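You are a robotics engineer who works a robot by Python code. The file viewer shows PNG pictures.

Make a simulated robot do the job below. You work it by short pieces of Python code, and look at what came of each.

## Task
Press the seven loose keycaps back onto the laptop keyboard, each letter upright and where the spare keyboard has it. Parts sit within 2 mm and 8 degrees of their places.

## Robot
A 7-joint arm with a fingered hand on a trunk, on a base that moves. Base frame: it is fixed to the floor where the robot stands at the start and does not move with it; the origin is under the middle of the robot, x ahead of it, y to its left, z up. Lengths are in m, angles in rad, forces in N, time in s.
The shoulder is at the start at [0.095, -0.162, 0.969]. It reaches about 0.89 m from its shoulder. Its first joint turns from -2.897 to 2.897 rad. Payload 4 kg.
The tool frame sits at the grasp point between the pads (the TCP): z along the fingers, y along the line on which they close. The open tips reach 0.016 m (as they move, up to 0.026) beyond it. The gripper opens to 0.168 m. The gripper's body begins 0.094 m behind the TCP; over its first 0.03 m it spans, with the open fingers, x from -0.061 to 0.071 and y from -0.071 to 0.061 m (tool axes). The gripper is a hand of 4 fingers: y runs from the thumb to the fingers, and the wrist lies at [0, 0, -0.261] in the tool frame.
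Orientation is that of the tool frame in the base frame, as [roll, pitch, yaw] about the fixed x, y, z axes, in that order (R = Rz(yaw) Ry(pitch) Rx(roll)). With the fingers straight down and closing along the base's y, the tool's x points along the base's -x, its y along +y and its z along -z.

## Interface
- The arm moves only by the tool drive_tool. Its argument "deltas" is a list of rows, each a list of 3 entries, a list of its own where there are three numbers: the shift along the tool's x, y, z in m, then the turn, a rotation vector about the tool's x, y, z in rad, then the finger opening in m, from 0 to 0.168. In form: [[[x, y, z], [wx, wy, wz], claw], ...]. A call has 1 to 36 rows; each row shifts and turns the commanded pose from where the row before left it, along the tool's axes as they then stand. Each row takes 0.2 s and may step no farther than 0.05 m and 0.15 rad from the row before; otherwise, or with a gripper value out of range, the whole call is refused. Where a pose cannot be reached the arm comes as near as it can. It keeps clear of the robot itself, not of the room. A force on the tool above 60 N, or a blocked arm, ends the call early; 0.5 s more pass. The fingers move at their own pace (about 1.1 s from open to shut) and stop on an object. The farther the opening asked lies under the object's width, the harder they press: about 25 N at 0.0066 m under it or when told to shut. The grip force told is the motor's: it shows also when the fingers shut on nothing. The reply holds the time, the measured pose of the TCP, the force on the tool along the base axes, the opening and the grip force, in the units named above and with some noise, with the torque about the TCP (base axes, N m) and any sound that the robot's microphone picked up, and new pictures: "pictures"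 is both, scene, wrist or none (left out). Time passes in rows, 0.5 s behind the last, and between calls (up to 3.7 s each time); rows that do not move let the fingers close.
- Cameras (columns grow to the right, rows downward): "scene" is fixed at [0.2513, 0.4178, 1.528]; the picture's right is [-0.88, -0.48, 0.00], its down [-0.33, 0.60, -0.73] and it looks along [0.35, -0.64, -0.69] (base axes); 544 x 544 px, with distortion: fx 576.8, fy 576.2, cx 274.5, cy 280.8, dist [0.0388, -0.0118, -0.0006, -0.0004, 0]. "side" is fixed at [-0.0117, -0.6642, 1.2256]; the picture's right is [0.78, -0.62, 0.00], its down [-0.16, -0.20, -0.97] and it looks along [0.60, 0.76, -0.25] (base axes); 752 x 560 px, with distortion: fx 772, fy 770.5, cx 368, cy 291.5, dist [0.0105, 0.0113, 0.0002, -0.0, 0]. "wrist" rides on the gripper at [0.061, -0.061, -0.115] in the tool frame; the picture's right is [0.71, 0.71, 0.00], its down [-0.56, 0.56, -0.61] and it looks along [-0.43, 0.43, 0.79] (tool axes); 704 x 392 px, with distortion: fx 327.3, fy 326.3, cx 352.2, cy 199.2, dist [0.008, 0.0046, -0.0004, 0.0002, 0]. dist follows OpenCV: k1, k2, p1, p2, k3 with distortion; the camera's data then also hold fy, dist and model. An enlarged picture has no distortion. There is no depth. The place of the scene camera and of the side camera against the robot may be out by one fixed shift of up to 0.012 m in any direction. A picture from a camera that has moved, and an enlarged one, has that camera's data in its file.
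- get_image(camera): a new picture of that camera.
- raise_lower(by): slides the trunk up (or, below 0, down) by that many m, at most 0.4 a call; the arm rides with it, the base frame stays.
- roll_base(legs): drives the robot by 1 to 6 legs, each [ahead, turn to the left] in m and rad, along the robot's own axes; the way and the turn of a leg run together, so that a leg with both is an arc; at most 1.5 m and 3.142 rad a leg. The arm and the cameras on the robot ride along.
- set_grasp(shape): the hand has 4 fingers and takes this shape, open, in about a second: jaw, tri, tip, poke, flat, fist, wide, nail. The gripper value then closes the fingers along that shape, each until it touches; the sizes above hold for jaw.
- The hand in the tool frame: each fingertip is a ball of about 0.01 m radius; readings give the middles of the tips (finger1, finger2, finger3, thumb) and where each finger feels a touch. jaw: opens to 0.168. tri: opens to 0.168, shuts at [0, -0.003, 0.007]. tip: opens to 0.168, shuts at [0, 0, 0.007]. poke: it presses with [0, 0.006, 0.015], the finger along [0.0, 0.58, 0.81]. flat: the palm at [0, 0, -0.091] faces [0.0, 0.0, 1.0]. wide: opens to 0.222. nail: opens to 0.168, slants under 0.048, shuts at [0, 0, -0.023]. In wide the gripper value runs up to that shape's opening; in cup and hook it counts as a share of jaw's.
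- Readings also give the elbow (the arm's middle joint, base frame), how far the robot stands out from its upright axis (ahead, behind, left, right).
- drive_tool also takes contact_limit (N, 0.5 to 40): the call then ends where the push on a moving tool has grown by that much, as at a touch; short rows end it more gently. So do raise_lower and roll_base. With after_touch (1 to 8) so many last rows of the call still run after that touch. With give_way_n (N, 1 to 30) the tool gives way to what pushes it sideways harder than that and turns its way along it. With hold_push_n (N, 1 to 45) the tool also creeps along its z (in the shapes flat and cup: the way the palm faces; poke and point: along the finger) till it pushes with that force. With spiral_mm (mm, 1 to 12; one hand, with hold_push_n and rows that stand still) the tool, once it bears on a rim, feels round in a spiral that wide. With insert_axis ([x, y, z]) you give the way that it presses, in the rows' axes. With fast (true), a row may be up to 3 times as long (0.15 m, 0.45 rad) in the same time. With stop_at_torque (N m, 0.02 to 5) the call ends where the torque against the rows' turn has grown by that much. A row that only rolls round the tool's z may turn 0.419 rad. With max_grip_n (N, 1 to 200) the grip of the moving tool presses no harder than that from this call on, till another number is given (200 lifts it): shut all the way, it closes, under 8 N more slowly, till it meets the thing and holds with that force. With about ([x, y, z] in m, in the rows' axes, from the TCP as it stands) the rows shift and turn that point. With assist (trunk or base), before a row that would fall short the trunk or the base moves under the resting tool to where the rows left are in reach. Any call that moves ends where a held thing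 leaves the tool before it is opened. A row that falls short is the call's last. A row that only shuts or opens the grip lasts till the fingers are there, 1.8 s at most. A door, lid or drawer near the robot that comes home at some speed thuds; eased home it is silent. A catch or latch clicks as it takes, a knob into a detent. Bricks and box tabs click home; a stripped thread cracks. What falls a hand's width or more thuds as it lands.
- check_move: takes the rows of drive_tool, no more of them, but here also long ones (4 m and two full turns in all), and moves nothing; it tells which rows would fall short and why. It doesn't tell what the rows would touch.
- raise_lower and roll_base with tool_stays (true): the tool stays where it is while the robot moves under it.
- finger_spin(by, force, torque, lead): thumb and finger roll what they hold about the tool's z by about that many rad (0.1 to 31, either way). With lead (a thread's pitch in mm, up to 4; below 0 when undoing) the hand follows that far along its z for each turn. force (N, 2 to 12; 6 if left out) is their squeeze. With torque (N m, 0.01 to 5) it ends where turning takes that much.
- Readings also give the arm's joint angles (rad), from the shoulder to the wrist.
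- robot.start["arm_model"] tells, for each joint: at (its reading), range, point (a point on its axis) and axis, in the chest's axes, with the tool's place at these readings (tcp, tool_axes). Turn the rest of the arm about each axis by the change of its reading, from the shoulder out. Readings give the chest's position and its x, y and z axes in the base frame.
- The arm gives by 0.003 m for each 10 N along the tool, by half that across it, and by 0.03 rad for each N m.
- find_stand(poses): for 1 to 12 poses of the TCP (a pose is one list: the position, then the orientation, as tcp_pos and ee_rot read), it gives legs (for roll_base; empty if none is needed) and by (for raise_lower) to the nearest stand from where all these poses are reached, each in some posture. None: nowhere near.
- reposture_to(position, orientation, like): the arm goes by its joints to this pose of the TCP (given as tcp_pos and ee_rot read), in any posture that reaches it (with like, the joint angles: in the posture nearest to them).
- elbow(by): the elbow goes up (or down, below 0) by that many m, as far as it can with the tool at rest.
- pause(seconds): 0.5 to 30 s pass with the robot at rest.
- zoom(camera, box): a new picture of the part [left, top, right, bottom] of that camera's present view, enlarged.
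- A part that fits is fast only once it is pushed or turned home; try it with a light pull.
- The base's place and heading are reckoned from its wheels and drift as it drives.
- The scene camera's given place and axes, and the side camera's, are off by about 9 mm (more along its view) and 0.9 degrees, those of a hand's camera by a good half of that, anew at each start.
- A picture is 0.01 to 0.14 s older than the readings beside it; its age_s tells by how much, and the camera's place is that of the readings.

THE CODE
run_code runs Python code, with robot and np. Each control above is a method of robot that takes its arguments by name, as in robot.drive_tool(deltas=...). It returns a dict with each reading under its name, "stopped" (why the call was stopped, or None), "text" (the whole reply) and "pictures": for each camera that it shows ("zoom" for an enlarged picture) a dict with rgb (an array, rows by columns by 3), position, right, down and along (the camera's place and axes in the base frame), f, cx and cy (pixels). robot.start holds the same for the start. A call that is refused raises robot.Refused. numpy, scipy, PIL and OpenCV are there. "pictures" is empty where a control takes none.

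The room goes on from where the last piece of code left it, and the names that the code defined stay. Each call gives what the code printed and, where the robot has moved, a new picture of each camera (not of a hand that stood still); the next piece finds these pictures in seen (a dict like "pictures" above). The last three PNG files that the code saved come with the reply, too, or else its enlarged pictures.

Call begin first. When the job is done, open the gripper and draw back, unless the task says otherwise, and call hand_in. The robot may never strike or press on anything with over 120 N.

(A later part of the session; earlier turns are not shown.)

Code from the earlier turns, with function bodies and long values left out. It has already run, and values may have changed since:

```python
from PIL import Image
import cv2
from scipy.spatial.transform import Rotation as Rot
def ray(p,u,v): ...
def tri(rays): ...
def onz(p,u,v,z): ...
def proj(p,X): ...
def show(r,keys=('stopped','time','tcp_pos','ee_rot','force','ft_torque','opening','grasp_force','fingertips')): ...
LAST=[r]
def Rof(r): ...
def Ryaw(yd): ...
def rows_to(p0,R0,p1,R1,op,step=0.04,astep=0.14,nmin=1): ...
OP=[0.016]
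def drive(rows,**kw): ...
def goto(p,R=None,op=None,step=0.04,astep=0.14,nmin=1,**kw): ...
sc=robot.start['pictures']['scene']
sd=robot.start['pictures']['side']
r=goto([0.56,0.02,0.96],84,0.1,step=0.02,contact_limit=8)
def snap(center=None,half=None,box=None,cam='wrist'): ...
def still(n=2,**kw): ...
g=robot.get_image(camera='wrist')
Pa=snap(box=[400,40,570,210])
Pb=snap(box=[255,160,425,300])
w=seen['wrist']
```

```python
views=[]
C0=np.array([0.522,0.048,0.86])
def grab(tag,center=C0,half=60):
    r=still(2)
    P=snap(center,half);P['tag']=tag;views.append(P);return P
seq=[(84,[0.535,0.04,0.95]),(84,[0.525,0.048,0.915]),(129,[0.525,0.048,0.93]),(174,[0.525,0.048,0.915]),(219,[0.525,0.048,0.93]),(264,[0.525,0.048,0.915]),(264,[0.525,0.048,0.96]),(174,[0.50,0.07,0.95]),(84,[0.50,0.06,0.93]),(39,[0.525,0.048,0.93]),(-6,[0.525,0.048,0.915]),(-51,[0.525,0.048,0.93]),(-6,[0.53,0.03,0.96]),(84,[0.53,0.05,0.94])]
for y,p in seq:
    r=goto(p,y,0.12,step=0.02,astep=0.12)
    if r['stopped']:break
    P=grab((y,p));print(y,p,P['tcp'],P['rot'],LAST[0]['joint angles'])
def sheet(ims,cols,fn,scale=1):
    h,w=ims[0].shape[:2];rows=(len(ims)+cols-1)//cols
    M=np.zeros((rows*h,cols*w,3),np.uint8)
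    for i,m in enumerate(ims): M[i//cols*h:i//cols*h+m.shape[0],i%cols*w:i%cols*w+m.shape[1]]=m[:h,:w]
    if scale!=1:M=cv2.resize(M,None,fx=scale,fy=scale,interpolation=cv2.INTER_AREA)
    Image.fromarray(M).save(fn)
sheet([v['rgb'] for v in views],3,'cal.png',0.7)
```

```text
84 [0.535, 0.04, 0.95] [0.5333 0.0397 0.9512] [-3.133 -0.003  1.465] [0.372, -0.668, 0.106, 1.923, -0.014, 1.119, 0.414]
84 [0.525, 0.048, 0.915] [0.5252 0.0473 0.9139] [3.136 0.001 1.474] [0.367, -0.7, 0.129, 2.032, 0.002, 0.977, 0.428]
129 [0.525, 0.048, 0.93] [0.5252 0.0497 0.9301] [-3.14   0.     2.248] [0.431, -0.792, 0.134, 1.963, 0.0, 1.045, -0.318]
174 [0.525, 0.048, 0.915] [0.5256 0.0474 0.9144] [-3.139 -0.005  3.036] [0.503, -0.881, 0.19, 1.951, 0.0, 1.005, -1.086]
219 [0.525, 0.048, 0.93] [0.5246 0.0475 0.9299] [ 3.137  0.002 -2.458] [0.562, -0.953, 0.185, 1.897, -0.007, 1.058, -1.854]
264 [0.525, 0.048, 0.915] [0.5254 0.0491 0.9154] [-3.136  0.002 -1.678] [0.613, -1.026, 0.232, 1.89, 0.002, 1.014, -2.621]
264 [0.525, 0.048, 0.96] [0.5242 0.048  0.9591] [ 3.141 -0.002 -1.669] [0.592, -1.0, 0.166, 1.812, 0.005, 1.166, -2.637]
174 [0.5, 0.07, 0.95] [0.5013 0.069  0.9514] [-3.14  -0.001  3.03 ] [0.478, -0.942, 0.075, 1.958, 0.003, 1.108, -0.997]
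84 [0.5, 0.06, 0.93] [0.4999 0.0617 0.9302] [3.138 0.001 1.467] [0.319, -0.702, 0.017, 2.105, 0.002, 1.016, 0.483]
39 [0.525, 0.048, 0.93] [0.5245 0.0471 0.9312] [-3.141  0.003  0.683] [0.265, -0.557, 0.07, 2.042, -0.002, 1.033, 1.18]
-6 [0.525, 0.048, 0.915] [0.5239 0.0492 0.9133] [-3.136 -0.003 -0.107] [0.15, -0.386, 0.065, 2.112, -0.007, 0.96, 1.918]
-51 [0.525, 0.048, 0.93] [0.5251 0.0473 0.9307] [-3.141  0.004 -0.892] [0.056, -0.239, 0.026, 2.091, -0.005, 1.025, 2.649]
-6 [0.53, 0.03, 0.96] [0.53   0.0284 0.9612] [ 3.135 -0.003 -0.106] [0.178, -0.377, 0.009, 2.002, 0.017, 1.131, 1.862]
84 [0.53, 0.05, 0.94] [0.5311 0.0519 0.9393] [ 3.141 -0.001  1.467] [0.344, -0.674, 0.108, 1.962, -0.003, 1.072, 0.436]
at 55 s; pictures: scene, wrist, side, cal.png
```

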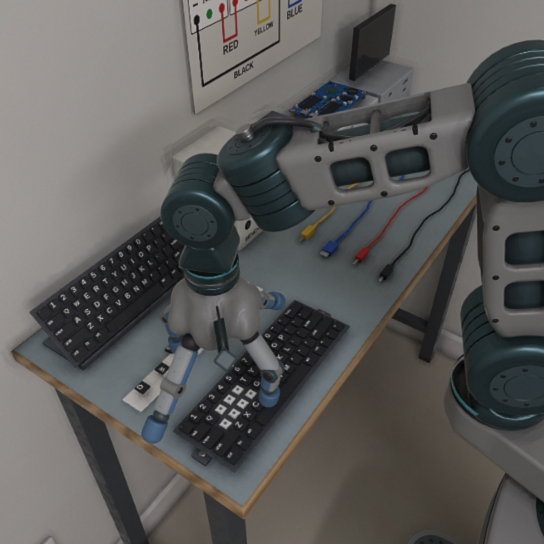

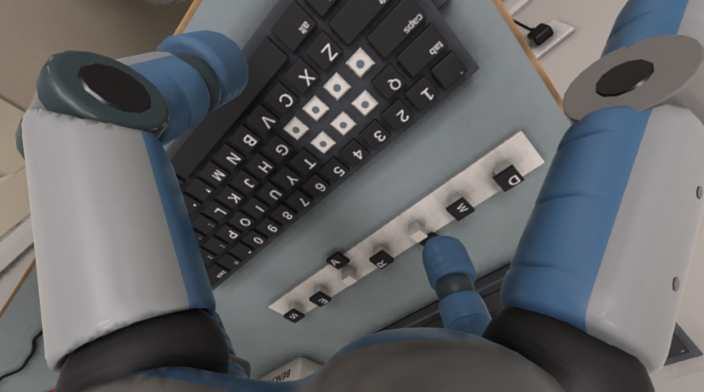

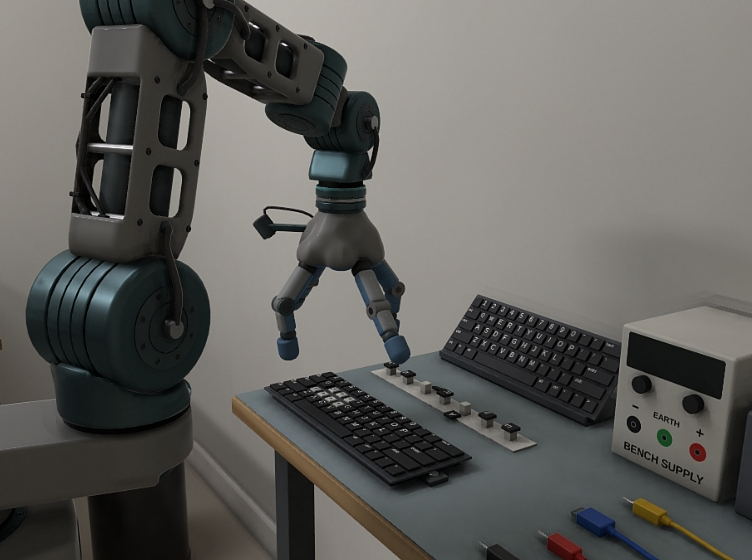

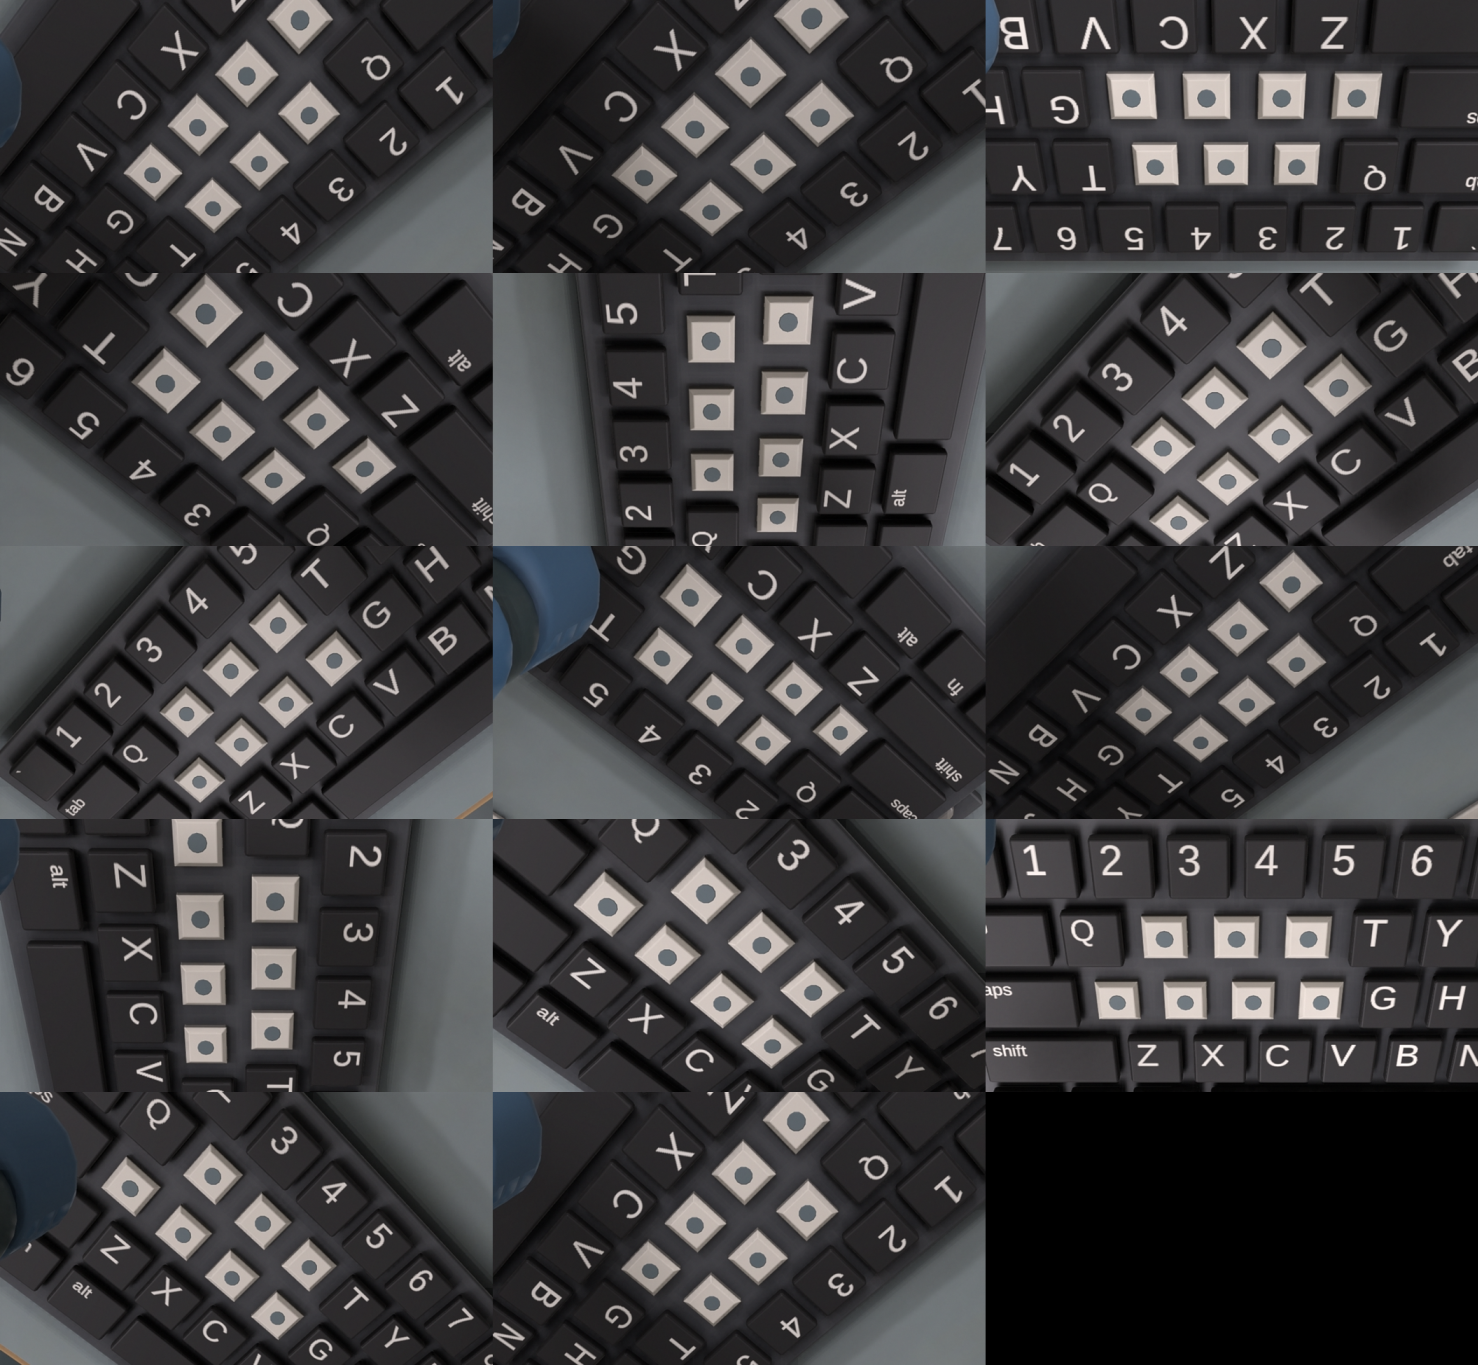

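```python
from scipy.optimize import least_squares, linear_sum_assignment
from scipy import ndimage as ndi
def dots(P):
    im=P['rgb'].astype(float);g=cv2.GaussianBlur(im[...,0],(0,0),0.8)
    m=g>130
    f=ndi.binary_fill_holes(m);h=f&~m
    lab,n=ndi.label(h);out=[]
    for i in range(1,n+1):
        ys,xs=np.nonzero(lab==i)
        if len(ys)<120 or len(ys)>1500: continue
        c=im[ys,xs].mean(0)
        if c[2]<70: continue
        out.append((xs.mean(),ys.mean()))
    return np.array(out)
kyaw=np.radians(-5.85)
names=['W','E','R','A','S','D','F']
LAY={'W':(0,0),'E':(1,0),'R':(2,0),'A':(-0.75,-1),'S':(0.25,-1),'D':(1.25,-1),'F':(2.25,-1)}
def seatpos(q):
    x,y,z,a,pu,pv=q
    up=np.array([np.cos(a),np.sin(a),0]);rt=np.array([np.sin(a),-np.cos(a),0])
    return np.array([np.array([x,y,z])+rt*LAY[k][0]*pu+up*LAY[k][1]*pv for k in names])
q0=[0.531,0.0635,0.86,kyaw,0.019,0.019]
obs=[]
for P in views:
    d=dots(P);pr=proj(P,seatpos(q0))
    best=None
    for i in range(len(d)):
        for j in range(7):
            sh=d[i]-pr[j]
            if np.linalg.norm(sh)>110: continue
            D=np.linalg.norm(d[:,None]-(pr+sh)[None],axis=2);a,b=linear_sum_assignment(D)
            c=D[a,b].mean()
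            if best is None or c<best[0]:best=(c,a,b,sh)
    print(P['tag'],len(d),round(best[0],1),best[3])
    obs.append((P,d[best[1]],best[2]))
    R=Rot.from_euler('xyz',P['rot'])
    print('   ',R.inv().apply(P['position']-P['tcp']),R.inv().apply(P['along']),R.inv().apply(P['right']),P['f'],P['cx'],P['cy'])
```

```text
(84, [0.535, 0.04, 0.95]) 7 1.0 [1.0393 3.841 ]
    [ 0.0603 -0.0604 -0.1142] [-0.4333  0.4362  0.7887] [0.7095 0.7045 0.0002] 1065.7 368.9 550.8
(84, [0.525, 0.048, 0.915]) 7 2.1 [14.5478  7.2873]
    [ 0.0621 -0.0591 -0.1163] [-0.4329  0.4336  0.7903] [0.7089 0.7053 0.0014] 1062.8 376.9 416.9
(129, [0.525, 0.048, 0.93]) 7 1.2 [4.7281 5.1871]
    [ 0.0599 -0.0616 -0.1154] [-0.4331  0.4344  0.7898] [ 0.7074  0.7068 -0.0008] 1063.5 357.5 455.9
(174, [0.525, 0.048, 0.915]) 7 0.8 [ 6.2353 19.4411]
    [ 0.0606 -0.0615 -0.1166] [-0.4361  0.4361  0.7871] [ 0.7069  0.7073 -0.0002] 1062.8 333.2 416.9
(219, [0.525, 0.048, 0.93]) 7 0.6 [-1.034  15.7078]
    [ 0.0606 -0.0612 -0.1161] [-0.4345  0.4314  0.7906] [0.7063 0.7079 0.0019] 1063.5 334.8 439.7
(264, [0.525, 0.048, 0.915]) 7 1.2 [-5.4631 25.5209]
    [ 0.06   -0.0601 -0.1164] [-0.4342  0.4347  0.7891] [ 0.706   0.7081 -0.0017] 1062.8 331.6 403.8
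(264, [0.525, 0.048, 0.96]) 7 0.6 [-7.0077 15.9128]
    [ 0.0602 -0.0616 -0.1179] [-0.4342  0.4339  0.7895] [ 0.7069  0.7074 -0.0001] 1064.2 339.7 498.5
(174, [0.5, 0.07, 0.95]) 7 0.9 [-1.9588 12.0007]
    [ 0.0612 -0.0612 -0.1167] [-0.4365  0.4325  0.7889] [0.7061 0.7083 0.0024] 1063.5 490.4 472.1
(84, [0.5, 0.06, 0.93]) 7 1.9 [5.1196 1.747 ]
    [ 0.0603 -0.0615 -0.1163] [-0.4309  0.4356  0.7904] [ 0.7081  0.7062 -0.003 ] 1062.1 310.5 329.0
(39, [0.525, 0.048, 0.93]) 7 0.5 [-1.1303 10.5497]
    [ 0.06   -0.0598 -0.1147] [-0.4334  0.4336  0.79  ] [0.7082 0.706  0.0009] 1063.5 365.6 449.5
(-6, [0.525, 0.048, 0.915]) 7 2.0 [-9.5429  3.0679]
    [ 0.0627 -0.0614 -0.1161] [-0.4358  0.4343  0.7883] [0.7067 0.7075 0.001 ] 1062.8 357.5 381.0
(-51, [0.525, 0.048, 0.93]) 8 1.0 [-7.1613 11.3704]
    [ 0.0619 -0.0621 -0.1162] [-0.4342  0.4354  0.7887] [ 0.7066  0.7076 -0.0016] 1063.5 352.5 423.5
(-6, [0.53, 0.03, 0.96]) 7 0.9 [-10.7541   9.9728]
    [ 0.0612 -0.0618 -0.1158] [-0.4365  0.4333  0.7885] [0.7063 0.708  0.0019] 1065.0 448.3 531.0
(84, [0.53, 0.05, 0.94]) 7 1.5 [7.8971 9.6811]
    [ 0.0613 -0.0591 -0.1163] [-0.4362  0.433   0.7888] [0.706  0.7083 0.0017] 1063.5 407.7 481.9
at 55 s; pictures: none, as the robot has not moved
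```

```python
def camR(P):
    M=np.stack([P['right'],P['down'],P['along']],1);return Rot.from_matrix(M)
Mn=np.stack([[0.7071,0.7071,0],np.cross([-0.4343,0.4343,0.7892],[0.7071,0.7071,0]),[-0.4343,0.4343,0.7892]],1);Rn=Rot.from_matrix(Mn);tn=np.array([0.0608,-0.0608,-0.116])
def corr(P,c,mode='cam'):
    if mode=='cam':
        R=camR(P);t=np.array(P['position'])
    else:
        Rt=Rot.from_euler('xyz',P['rot']);R=Rt*Rn;t=P['tcp']+Rt.apply(tn)
    t=t+R.apply(c[:3]);M=(R*Rot.from_rotvec(c[3:6])).as_matrix()
    Q=dict(P);Q.update(position=t,right=M[:,0],down=M[:,1],along=M[:,2]);return Q
for mode in('cam','tcp'):
    def res(x):
        return np.concatenate([(proj(corr(P,x[:6],mode),seatpos(x[6:])[j])-d).ravel() for P,d,j in obs])
    s=least_squares(res,np.r_[np.zeros(6),q0],x_scale=1e-3,loss='soft_l1',f_scale=3)
    print(mode,s.x,np.sqrt(np.mean(s.fun**2)),np.degrees(s.x[9]))
    print(np.array([ (proj(corr(P,s.x[:6],mode),seatpos(s.x[6:])[j])-d).mean(0) for P,d,j in obs]).T.round(1))
    if mode=='cam':sc_=s
for i in range(5):
    r=still(2);print(r['tcp_pos'],r['ee_rot'],robot.get_image(camera='wrist')['pictures']['wrist']['position'])
```

```text
cam [-0.006   0.0485 -0.07   -0.0068  0.0276  0.0118  0.5314  0.0654  0.9432 -0.1048  0.0196  0.0196] 3.521869867801997 -6.004987571545934
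[[-0.5 -5.9  2.4  2.6  0.2 -0.3 -2.   5.  -0.8 -1.3  3.8 -2.   3.8 -4.6]
 [ 0.6  1.4  4.8 -3.5  3.  -9.5 -1.6  2.2  2.5 -5.7  2.4  0.9 -1.5 -2.8]]
tcp [ 0.0017  0.03   -0.0437 -0.0076 -0.0113  0.0135  0.5309  0.0649  0.9149 -0.1239  0.0192  0.0192] 2.148299608354965 -7.099065798635448
[[-0.4  0.2 -3.7 -0.7  0.3  1.5  0.2  6.1 -0.8 -3.2  4.5 -0.3 -0.4 -0.2]
 [-1.   0.9  0.8 -1.3  0.9  0.6  2.5  1.4  1.6 -2.4 -0.1 -2.6 -3.6  0.9]]
[0.531, 0.0519, 0.9393] [3.141, -0.001, 1.467] [0.4786 0.1189 1.0556]
[0.531, 0.0518, 0.9393] [3.141, -0.001, 1.467] [0.4786 0.1189 1.0556]
[0.531, 0.0518, 0.9393] [3.141, -0.001, 1.467] [0.4786 0.1189 1.0556]
[0.531, 0.0518, 0.9393] [3.141, -0.001, 1.467] [0.4785 0.1189 1.0556]
[0.531, 0.0518, 0.9393] [3.141, -0.001, 1.467] [0.4786 0.1189 1.0556]
at 57 s; pictures: scene, wrist, side
```

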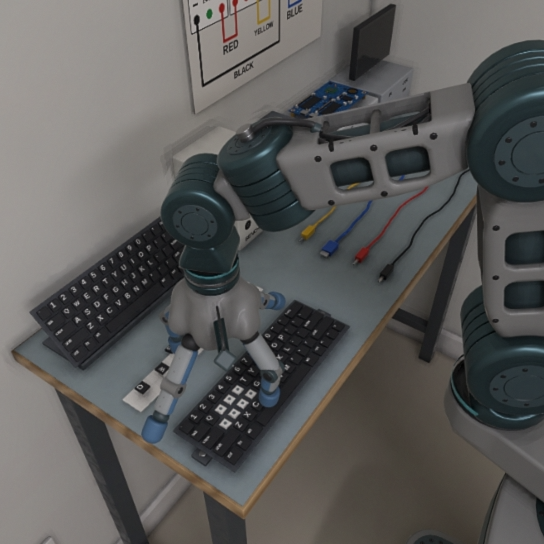

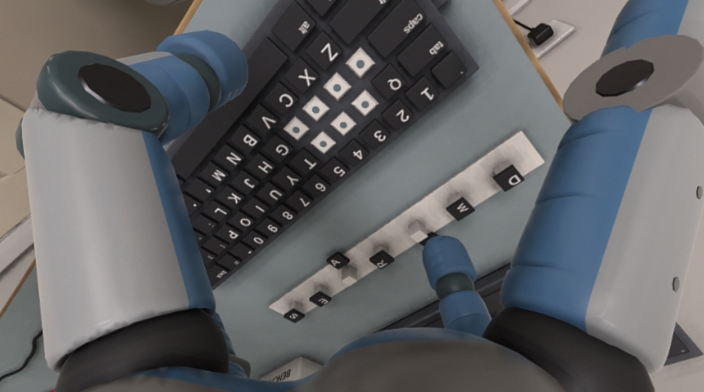

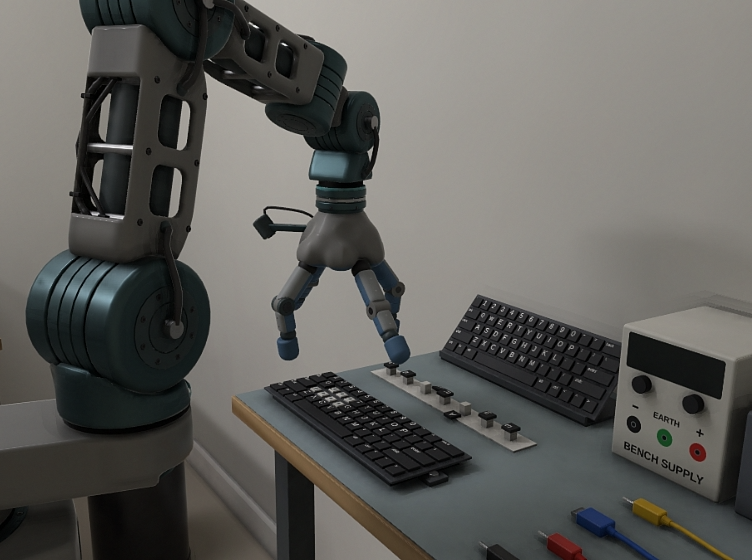

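```python
def T(p,R):
    M=np.eye(4);M[:3,:3]=R.as_matrix();M[:3,3]=p;return M
meas=[T(P['tcp'],Rot.from_euler('xyz',P['rot'])) for P in views]
targ=[T(p,Ryaw(y)) for y,p in seq]
cmd=[meas[0]]
for i in range(1,len(views)): cmd.append(cmd[-1]@np.linalg.inv(meas[i-1])@targ[i])
for i in range(len(views)):
    P=views[i];Rc=camR(P)*Rn.inv();pc=P['position']-Rc.apply(tn)
    print(((meas[i][:3,3]-targ[i][:3,3])*1e3).round(1),((cmd[i][:3,3]-targ[i][:3,3])*1e3).round(1),((pc-targ[i][:3,3])*1e3).round(1),
      (Rot.from_matrix(meas[i][:3,:3]@targ[i][:3,:3].T).as_rotvec()*1e3).round(0),(Rot.from_matrix(cmd[i][:3,:3]@targ[i][:3,:3].T).as_rotvec()*1e3).round(0),((Rc*Rot.from_matrix(targ[i][:3,:3].T)).as_rotvec()*1e3).round(0))
def fit(poses,label):
    def mk(P,Tt,c):
        Rt=Rot.from_matrix(Tt[:3,:3]);R=Rt*Rn;t=Tt[:3,3]+Rt.apply(tn+c[:3]);M=(R*Rot.from_rotvec(c[3:6])).as_matrix()
        Q=dict(P);Q.update(position=t,right=M[:,0],down=M[:,1],along=M[:,2]);return Q
    def res(x):
        return np.concatenate([(proj(mk(P,Tt,x[:6]),seatpos(x[6:])[j])-d).ravel() for (P,d,j),Tt in zip(obs,poses)]+[x[:3]/0.003,x[3:6]/0.006])
    s=least_squares(res,np.r_[np.zeros(6),q0],x_scale=1e-3)
    print(label,s.x,np.sqrt(np.mean(s.fun**2)),np.degrees(s.x[9]))
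fit(meas,'meas');fit(cmd,'cmd');fit(targ,'targ')
camT=[]
for P in views:
    Rc=camR(P)*Rn.inv();camT.append(T(P['position']-Rc.apply(tn),Rc))
fit(camT,'cam')
```

```text
[-1.7 -0.3  1.2] [-1.7 -0.3  1.2] [-1.1 -0.7 -0.5] [ 4.  8. -1.] [ 4.  8. -1.] [3. 8. 2.]
[ 0.2 -0.7 -1.1] [ 0. -0.  0.] [ 1.9  0.6 -1. ] [-2. -5.  8.] [-0. -0.  0.] [-1. -3. 10.]
[0.2 1.7 0.1] [-0.1  0.7  1.1] [ 0.   0.6 -0.6] [-1.  1. -3.] [ 2.  5. -8.] [-0.  2. -3.]
[ 0.6 -0.6 -0.6] [-0.4 -1.   1. ] [ 1.1 -1.   0.3] [-2.  5. -1.] [ 3.  4. -4.] [ 0.  3. -1.]
[-0.4 -0.5 -0.1] [-1.  -0.5  1.6] [ 0.3 -1.  -0.2] [5. 1. 3.] [ 5. -1. -4.] [ 2. -0.  2.]
[0.4 1.1 0.4] [-0.6  0.   1.7] [-0.2  1.9  0.8] [ 1. -6. -2.] [-0. -2. -7.] [ 1. -4. -4.]
[-0.8  0.  -0.9] [-0.8 -1.   1.3] [0.1 0.5 1. ] [-2.  1.  7.] [-2.  3. -4.] [-2.  1.  6.]
[ 1.3 -1.   1.4] [ 0.2 -0.7  2.3] [ 1.1 -1.6  2.2] [-1.  1. -7.] [  0.   3. -11.] [-3. -1. -8.]
[-0.1  1.7  0.2] [-1.2  0.3  0.9] [-0.6  1.7  0.3] [-1. -3.  1.] [ 2.  1. -4.] [ 2. -5.  2.]
[-0.5 -0.9  1.2] [-1.1 -1.5  0.5] [-0.5 -2.  -0.2] [-1.  3.  2.] [ 3.  5. -5.] [0. 3. 4.]
[-1.1  1.2 -1.7] [-0.7 -0.5 -0.7] [ 0.6  1.6 -1.5] [ 5. -4. -2.] [ 5.  2. -7.] [ 5. -2. -3.]
[ 0.1 -0.7  0.7] [ 0.5 -1.7  1. ] [ 1.7 -0.9  1. ] [ 3.  2. -2.] [-1.  6. -5.] [ 2.  3. -3.]
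[ 0.  -1.6  1.2] [ 0.5 -0.9  0.3] [ 0.2 -0.4  1.1] [-7. -2. -1.] [-4.  4. -3.] [-6. -0. -3.]
[ 1.1  1.9 -0.7] [ 0.4  0.7 -0.8] [ 2.6  2.  -0.4] [ 1. -1.  1.] [ 3.  6. -1.] [-1.  0. -1.]
meas [ 0.0024  0.0001 -0.0202 -0.003  -0.0111  0.0118  0.5308  0.0648  0.8833 -0.1223  0.0191  0.019 ] 2.2454159839493273 -7.009577593890417
cmd [-0.0005 -0.0052 -0.0075 -0.0104  0.0197 -0.0021  0.53    0.0647  0.871  -0.1004  0.0192  0.0192] 2.011678706090995 -5.753017594680452
targ [-0.0023 -0.0078  0.     -0.007   0.0364 -0.0046  0.5304  0.0652  0.8603 -0.0871  0.0194  0.0194] 4.14410466684796 -4.98953301027419
cam [-0.0005 -0.0067 -0.0214 -0.0092  0.0229  0.0133  0.5313  0.0653  0.8816 -0.1092  0.0194  0.0194] 3.5820856513255537 -6.257985929736869
at 57 s; pictures: none, as the robot has not moved
```

```python
# commanded-pose tracking
E=[np.linalg.inv(c)@m for c,m in zip(cmd,meas)]
dp=np.mean([m[:3,3]-c[:3,3] for c,m in zip(cmd,meas)],0)
dr=np.mean([Rot.from_matrix(m[:3,:3]@c[:3,:3].T).as_rotvec() for c,m in zip(cmd,meas)],0)
print(dp,dr)
CMD={'p':cmd[-1][:3,3]+dp,'R':Rot.from_rotvec(dr)*Rot.from_matrix(cmd[-1][:3,:3])}
HIST=[]
def drive(rows,**kw):
    r=robot.drive_tool(deltas=rows,**kw);LAST[0]=r;OP[0]=rows[-1][2]
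    if r['stopped'] or 'hold_push_n' in kw:
        CMD['p']=np.array(r['tcp_pos']);HIST.clear()
    else:
        for d,w,_ in rows:
            CMD['p']=CMD['p']+CMD['R'].apply(d);CMD['R']=CMD['R']*Rot.from_rotvec(w)
        HIST.append(np.r_[np.array(r['tcp_pos'])-CMD['p'],(Rof(r)*CMD['R'].inv()).as_rotvec()])
    return r
def goto(p=None,R=None,op=None,step=0.02,astep=0.12,nmin=1,**kw):
    if p is None:p=CMD['p']
    if R is None: R=CMD['R']
    elif np.isscalar(R): R=Ryaw(R)
    if op is None: op=OP[0]
    rows=rows_to(CMD['p'],CMD['R'],p,R,op,step,astep,nmin)
    for i in range(0,len(rows),36):
        r=drive(rows[i:i+36],**kw)
        if r['stopped']: print('STOPPED',r['stopped']);break
    return r
_snap=snap
def snap(*a,**k):
    P=_snap(*a,**k);P['cp']=CMD['p'].copy();P['cR']=CMD['R'];return P
def match(P,q=q0):
    d=dots(P);pr=proj(P,seatpos(q));best=None
    for i in range(len(d)):
        for j in range(7):
            sh=d[i]-pr[j]
            if np.linalg.norm(sh)>60: continue
            D=np.linalg.norm(d[:,None]-(pr+sh)[None],axis=2);a,b=linear_sum_assignment(D)
            c=D[a,b].mean()
            if best is None or c<best[0]:best=(c,a,b,sh)
    return d[best[1]],best[2]
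goto([0.525,0.048,0.915],84,0.12)
base=CMD['p'].copy();test=[]
for dx in [(0,0,0),(0.5,0,0),(1,0,0),(2,0,0),(1,0,0),(0,0,0),(0,0.5,0),(0,1,0),(0,2,0),(0,0,0),(0,-2,0),(0,0,0)]:
    goto(base+np.array(dx)*1e-3);r=still(2)
    P=snap(box=[240,60,456,180]);d,j=match(P)
    if not test:P0=P
    X=np.mean([onz(P0,u,v,0.862)-seatpos(q0)[k] for (u,v),k in zip(d,j)],0)
    test.append(X);print(dx,len(j),((test[0]-X)*1e3).round(2),((np.array(r['tcp_pos'])-base)*1e3).round(1),r['ee_rot'],r['joint angles'])
```

```text
[ 0.0004  0.0005 -0.0007] [-0.0012 -0.0031  0.0045]
(0, 0, 0) 7 [0. 0. 0.] [-0.6  2.2  1.6] [3.141, -0.001, 1.467] [0.354, -0.684, 0.122, 2.03, -0.003, 0.99, 0.436]
(0.5, 0, 0) 7 [ 0.04 -0.01  0.  ] [-0.6  2.3  1.7] [3.141, -0.001, 1.467] [0.354, -0.684, 0.122, 2.03, -0.003, 0.99, 0.436]
(1, 0, 0) 7 [0.92 0.58 0.  ] [0.9 0.7 1.7] [3.141, -0.001, 1.467] [0.353, -0.682, 0.126, 2.025, -0.003, 0.99, 0.438]
(2, 0, 0) 7 [2.3  0.28 0.  ] [2.2 1.4 0.9] [3.141, -0.001, 1.467] [0.353, -0.681, 0.131, 2.021, -0.003, 0.991, 0.435]
(1, 0, 0) 7 [ 1.41 -0.14  0.  ] [2.3 1.6 1.6] [3.141, -0.001, 1.467] [0.354, -0.681, 0.127, 2.025, -0.003, 0.99, 0.435]
(0, 0, 0) 7 [0.02 0.35 0.  ] [ 0.6 -0.2  1.1] [3.141, -0.001, 1.467] [0.354, -0.682, 0.124, 2.03, -0.003, 0.988, 0.438]
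(0, 0.5, 0) 7 [0.02 0.34 0.  ] [ 0.6 -0.2  1.1] [3.141, -0.001, 1.467] [0.354, -0.682, 0.124, 2.03, -0.003, 0.988, 0.438]
(0, 1, 0) 7 [0.21 1.05 0.  ] [0.1 1.9 2. ] [3.141, -0.001, 1.467] [0.353, -0.682, 0.124, 2.028, -0.003, 0.988, 0.438]
(0, 2, 0) 7 [-0.3   2.02  0.  ] [0.3 2.2 0.5] [3.141, -0.001, 1.467] [0.351, -0.684, 0.124, 2.03, -0.003, 0.988, 0.442]
(0, 0, 0) 7 [-0.22 -0.17  0.  ] [-0.4  0.2  0. ] [3.141, -0.001, 1.467] [0.354, -0.682, 0.124, 2.032, -0.003, 0.986, 0.436]
(0, -2, 0) 7 [-0.44 -1.74  0.  ] [ 0.4 -0.8  0.3] [3.141, -0.001, 1.467] [0.358, -0.682, 0.122, 2.033, -0.003, 0.986, 0.433]
(0, 0, 0) 7 [0.13 0.41 0.  ] [0.  1.5 1. ] [3.141, -0.001, 1.467] [0.353, -0.682, 0.126, 2.03, -0.003, 0.986, 0.436]
at 70 s; pictures: scene, wrist, side, 144_zoom.png, 147_zoom.png, 150_zoom.png
```

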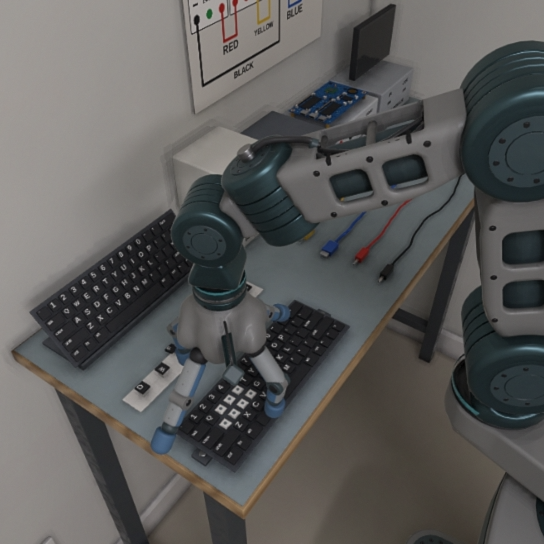

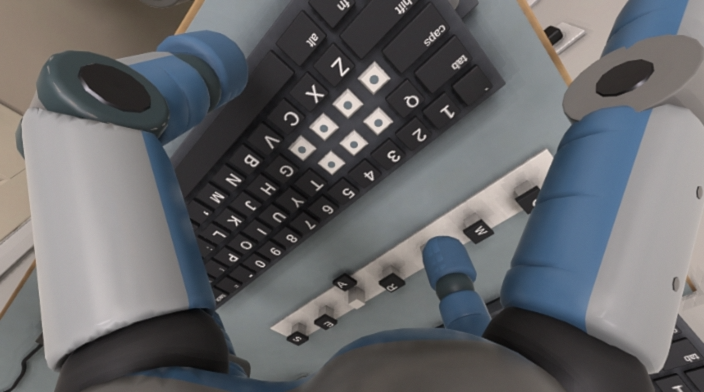

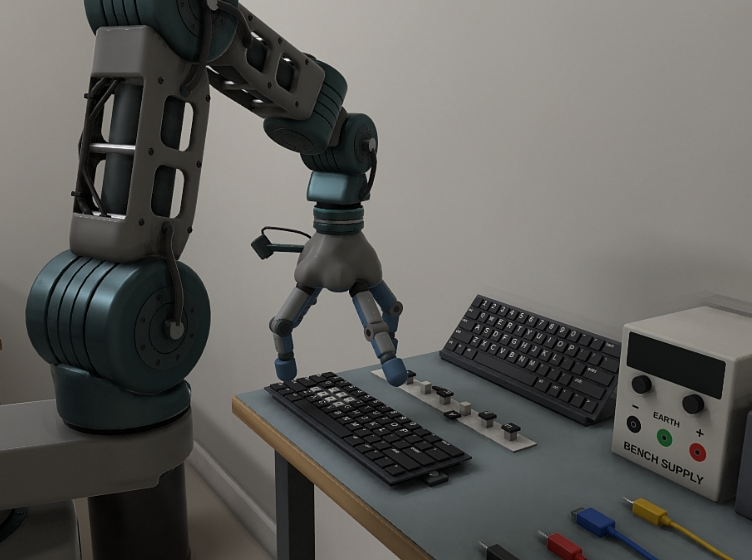

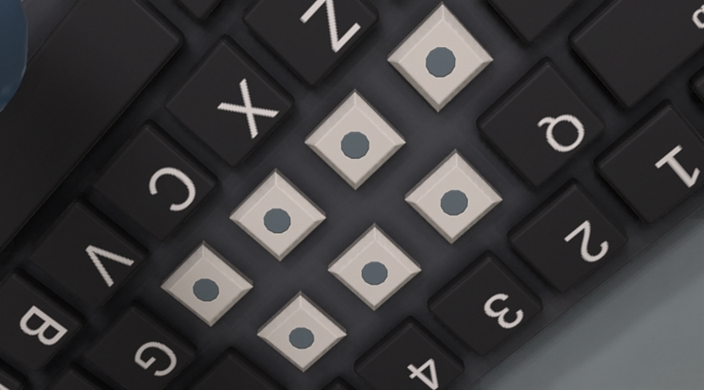

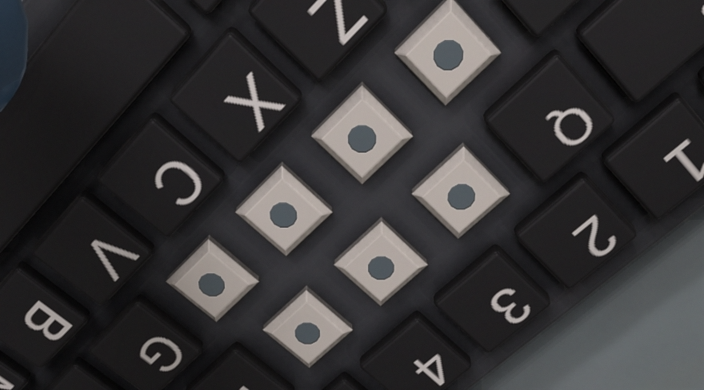

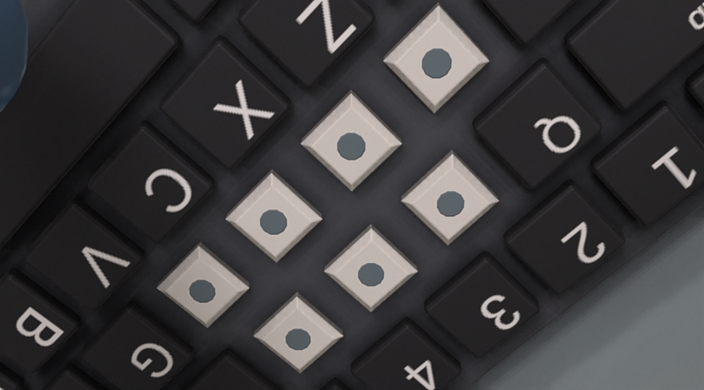

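```python
views2=[]
for y,tl,p in [(84,22,[0.525,0.048,0.96]),(84,-22,[0.525,0.048,0.96]),(84,0,[0.525,0.048,0.99]),(174,22,[0.525,0.048,0.96]),(174,-22,[0.525,0.048,0.96]),(174,0,[0.56,0.07,0.96]),(84,0,[0.56,0.02,0.96]),(84,0,[0.49,0.08,0.94])]:
    R=Ryaw(y)*Rot.from_rotvec([np.radians(tl),0,0])
    pp=np.array(p)-(R.apply([0,0,0.1])-np.array([0,0,-0.1]))*np.array([0.7,0.7,0])
    rows=rows_to(CMD['p'],CMD['R'],pp,R,0.12,0.02,0.12)
    t=robot.check_move(deltas=rows)['text']
    if not t.startswith('every'): print(y,tl,t);continue
    r=goto(pp,R,0.12,contact_limit=None) if False else goto(pp,R,0.12)
    r=still(2);P=snap(C0,60);views2.append(P);print(y,tl,pp,P['tcp'],len(dots(P)))
sheet([v['rgb'] for v in views2],3,'cal.png',0.6)
print(np.mean(HIST,0),np.std(HIST,0))
```

```text
84 22 [0.5511 0.0453 0.96  ] [0.5509 0.046  0.9612] 7
84 -22 [0.4989 0.0507 0.96  ] [0.4987 0.0519 0.9614] 7
84 0 [0.525 0.048 0.99 ] [0.5253 0.0487 0.9905] 7
174 22 [0.5277 0.0741 0.96  ] [0.5285 0.0755 0.961 ] 7
174 -22 [0.5223 0.0219 0.96  ] [0.5233 0.0215 0.9611] 7
174 0 [0.56 0.07 0.96] [0.561  0.071  0.9601] 6
84 0 [0.56 0.02 0.96] [0.5609 0.0197 0.9618] 5
84 0 [0.49 0.08 0.94] [0.4898 0.082  0.9397] 7
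[ 0.0002  0.0008  0.0011  0.0005 -0.0016 -0.0015] [0.0006 0.0009 0.0006 0.0015 0.0021 0.003 ]
at 92 s; pictures: scene, wrist, side, cal.png
```

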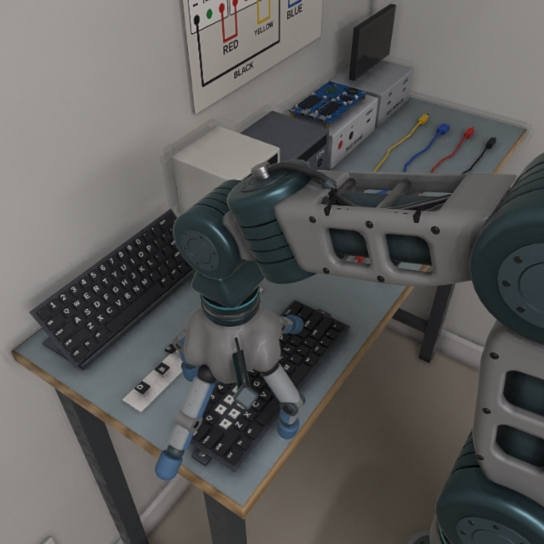

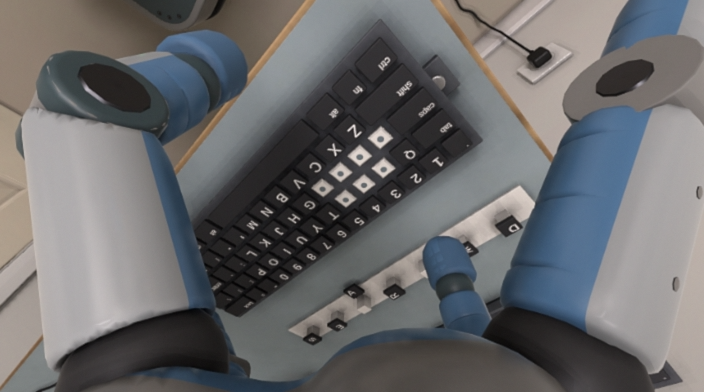

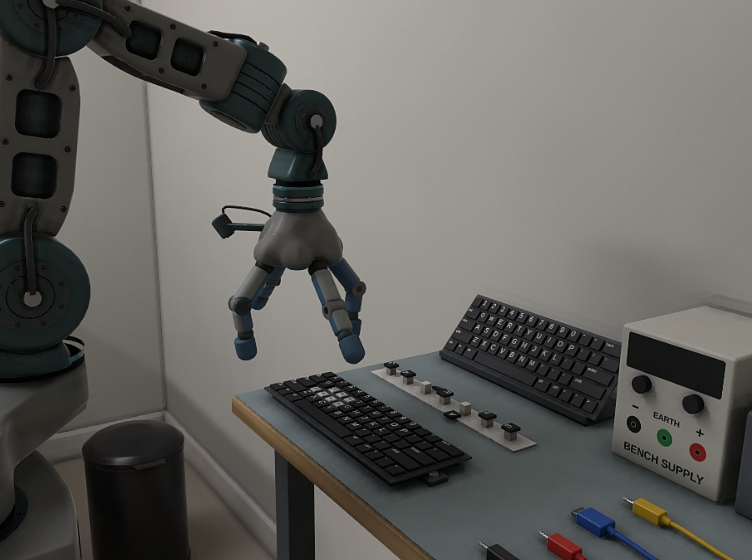

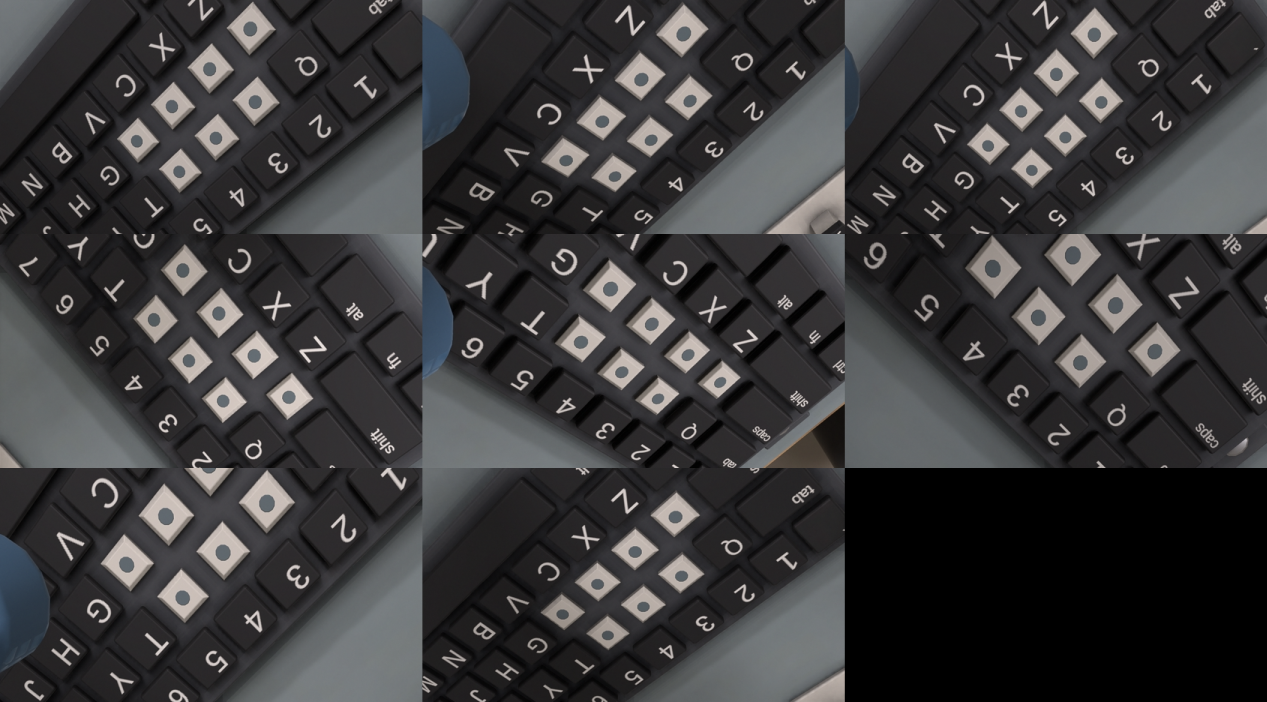

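```python
obs2=[(P,)+match(P) for P in views2]
poses=[];wts=[]
for c,m in zip(cmd,meas):
    Rc=Rot.from_rotvec(dr)*Rot.from_matrix(c[:3,:3]);Rm=Rot.from_matrix(m[:3,:3])
    poses.append((0.5*(c[:3,3]+dp)+0.5*m[:3,3],Rot.concatenate([Rc,Rm]).mean()))
h=np.mean(HIST,0)
for P in views2:
    poses.append((0.6*(P['cp']+h[:3])+0.4*P['tcp'],Rot.concatenate([Rot.from_rotvec(h[3:])*P['cR'],Rot.from_euler('xyz',P['rot'])]).mean()))
allobs=obs+obs2
def mkcam(P,p,Rt,c):
    R=Rt*Rn;t=p+Rt.apply(tn+c[:3]);M=(R*Rot.from_rotvec(c[3:6])).as_matrix()
    Q=dict(P);Q.update(position=t,right=M[:,0],down=M[:,1],along=M[:,2]);return Q
def res(x):
    out=[x[:3]/0.005,x[3:6]/0.01]
    for i,((P,d,j),(p,R)) in enumerate(zip(allobs,poses)):
        e=x[12+6*i:18+6*i]
        out+= [(proj(mkcam(P,p+e[:3],Rot.from_rotvec(e[3:])*R,x[:6]),seatpos(x[6:12])[j])-d).ravel()/0.25,e[:3]/0.0005,e[3:]/0.002]
    return np.concatenate(out)
s=least_squares(res,np.r_[np.zeros(6),q0,np.zeros(6*len(poses))],x_scale=1e-3,loss='soft_l1',f_scale=2)
cov=np.linalg.inv(s.jac.T@s.jac)
print(s.x[:12],np.degrees(s.x[9]));print(np.sqrt(np.diag(cov))[:12]*1e3);print(np.sqrt(np.mean(s.fun**2)))
print((s.x[12:].reshape(-1,6)*1e3).round(1))
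CAL=s.x[:6].copy();Q=s.x[6:12].copy();print(Q[4:]*1e3)
```

```text
[ 0.0007 -0.0008 -0.0025 -0.0003 -0.0006  0.004   0.5306  0.0649  0.8654 -0.1102  0.019   0.019 ] -6.3133524840455335
[0.4483 0.4151 1.0441 1.0394 2.7846 3.2584 0.1435 0.1425 0.7457 4.1344 0.0792 0.0794]
0.3461514255435939
[[ 0.2 -0.2 -0.4 -0.1 -0.1  0.3]
 [-0.1 -0.4 -0.2 -0.5  0.2  3.5]
 [ 0.1 -0.2 -0.3 -0.4 -0.2  0.6]
 [ 0.2 -0.2 -0.4 -0.4 -0.  -0.5]
 [-0.1 -0.4 -0.3 -0.4  0.2 -0.1]
 [-0.3  0.  -0.2  0.4  0.4  0.6]
 [-0.2  0.3  0.5  1.1  0.3  1.7]
 [-0.2  0.4 -0.1  0.3  0.2 -0.5]
 [ 0.4 -0.3  0.  -0.7 -0.4  1.8]
 [-0.2  0.3  0.1  0.4  0.3  2.5]
 [ 0.2 -0.2 -0.   0.2 -0.2  0.8]
 [ 0.4  0.2  0.3  0.5 -0.3 -0.4]
 [ 0.3  0.4  0.5 -0.1 -0.4 -1.4]
 [ 0.2  0.3  0.4  0.1 -0.6 -0.9]
 [-0.5 -0.2 -0.  -0.3  0.5 -2.3]
 [-0.2  0.2 -0.   0.4  0.1 -0.6]
 [-0.2 -0.   0.3 -0.4  0.1  1. ]
 [ 0.1  0.4 -0.   1.   0.  -2.6]
 [-0.2  0.1 -0.  -0.5 -0.3  0.6]
 [-0.3 -0.3 -0.  -0.1  0.4 -2.2]
 [ 0.2  0.4 -0.   0.7 -0.3 -0.8]
 [ 0.2 -1.  -0.1 -0.  -0.1 -0.9]]
[19.0229 19.0192]
at 92 s; pictures: none, as the robot has not moved
```

```python
# fold the mean reading offset into my commanded-pose estimate
h=np.mean(HIST,0);CMD['p']=CMD['p']+h[:3];CMD['R']=Rot.from_rotvec(h[3:])*CMD['R'];HIST.clear()
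KY=np.degrees(Q[3]);UP=np.array([np.cos(Q[3]),np.sin(Q[3]),0]);RT=np.array([np.sin(Q[3]),-np.cos(Q[3]),0])
SEAT=dict(zip(names,seatpos(Q)))
def cam(P,w=0.25):
    return mkcam(P,(1-w)*P['cp']+w*P['tcp'],P['cR'],CAL)
def ortho(P,c,z,half=0.02,res=0.0001,halfv=None):
    """top-down picture in keyboard axes (right, up) on the plane z"""
    halfv=halfv or half
    a=(np.arange(int(round(2*half/res)))+.5)*res-half;b=halfv-(np.arange(int(round(2*halfv/res)))+.5)*res
    A,B=np.meshgrid(a,b);X=np.array([c[0],c[1],z])+A[...,None]*RT+B[...,None]*UP
    uv=proj(P,X.reshape(-1,3)).reshape(A.shape+(2,)).astype(np.float32)
    return cv2.remap(P['rgb'],uv[...,0],uv[...,1],cv2.INTER_CUBIC)
def wcam():
    P=dict(robot.get_image(camera='wrist')['pictures']['wrist']);P['tcp']=np.array(LAST[0]['tcp_pos']);P['cp']=CMD['p'].copy();P['cR']=CMD['R'];return cam(P)
W0={k:v for k,v in seen['wrist'].items() if k!='rgb'}
def look(center,half=40):
    P=dict(W0);P['cp']=CMD['p'];P['cR']=CMD['R'];P['tcp']=np.array(LAST[0]['tcp_pos'])
    u,v=proj(cam(P),center)[0];hw=half*704/392
    u=np.clip(u,hw,704-hw);v=np.clip(v,half,392-half)
    return cam(snap(box=[int(round(u-hw)),int(round(v-half)),int(round(u+hw)),int(round(v+half))]))
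w=wcam()
rough={'D':onz(w,510,225,0.873),'R':onz(w,393,291,0.873),'E':onz(w,337,322,0.873),'S':onz(w,312,338,0.873),'A':onz(w,353,290,0.862)}
print(rough)
rough['W']=rough['D']+(rough['S']-rough['D'])/6;rough['F']=rough['D']+(rough['S']-rough['D'])/3+UP*0.015;rough['F'][2]=0.862
cv={}
for y in (84,264):
    order=['D','W','F','R','A','E','S'] if y==84 else ['S','E','A','R','F','W','D']
    for k in order:
        p=rough[k].copy();p[2]=0.925
        if k=='S':p[1]+=0.03
        if k=='S' and y==264:
            goto([0.58,-0.03,0.96],84,0.09);goto([0.58,-0.03,0.96],264,0.09)
        r=goto(p,y,0.09)
        if r['stopped']:raise SystemExit
        still(2);cv[k,y]=look(rough[k],40)
sheet([ortho(cv[k,y],rough[k],rough[k][2],0.022,0.0002) for y in(84,264) for k in 'DWFRAES'],7,'caps.png')
print(np.mean(HIST,0),LAST[0]['joint angles'])
```

```text
{'D': array([0.6371, 0.0918, 0.873 ]), 'R': array([ 0.6234, -0.0248,  0.873 ]), 'E': array([ 0.6139, -0.098 ,  0.873 ]), 'S': array([ 0.6115, -0.1394,  0.873 ]), 'A': array([ 0.6029, -0.0582,  0.862 ])}
[ 0.0001  0.0003 -0.0001 -0.     -0.002  -0.0035] [0.483, -0.86, 0.602, 1.293, 0.005, 1.243, -2.663]
at 120 s; pictures: scene, wrist, side, caps.png
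```

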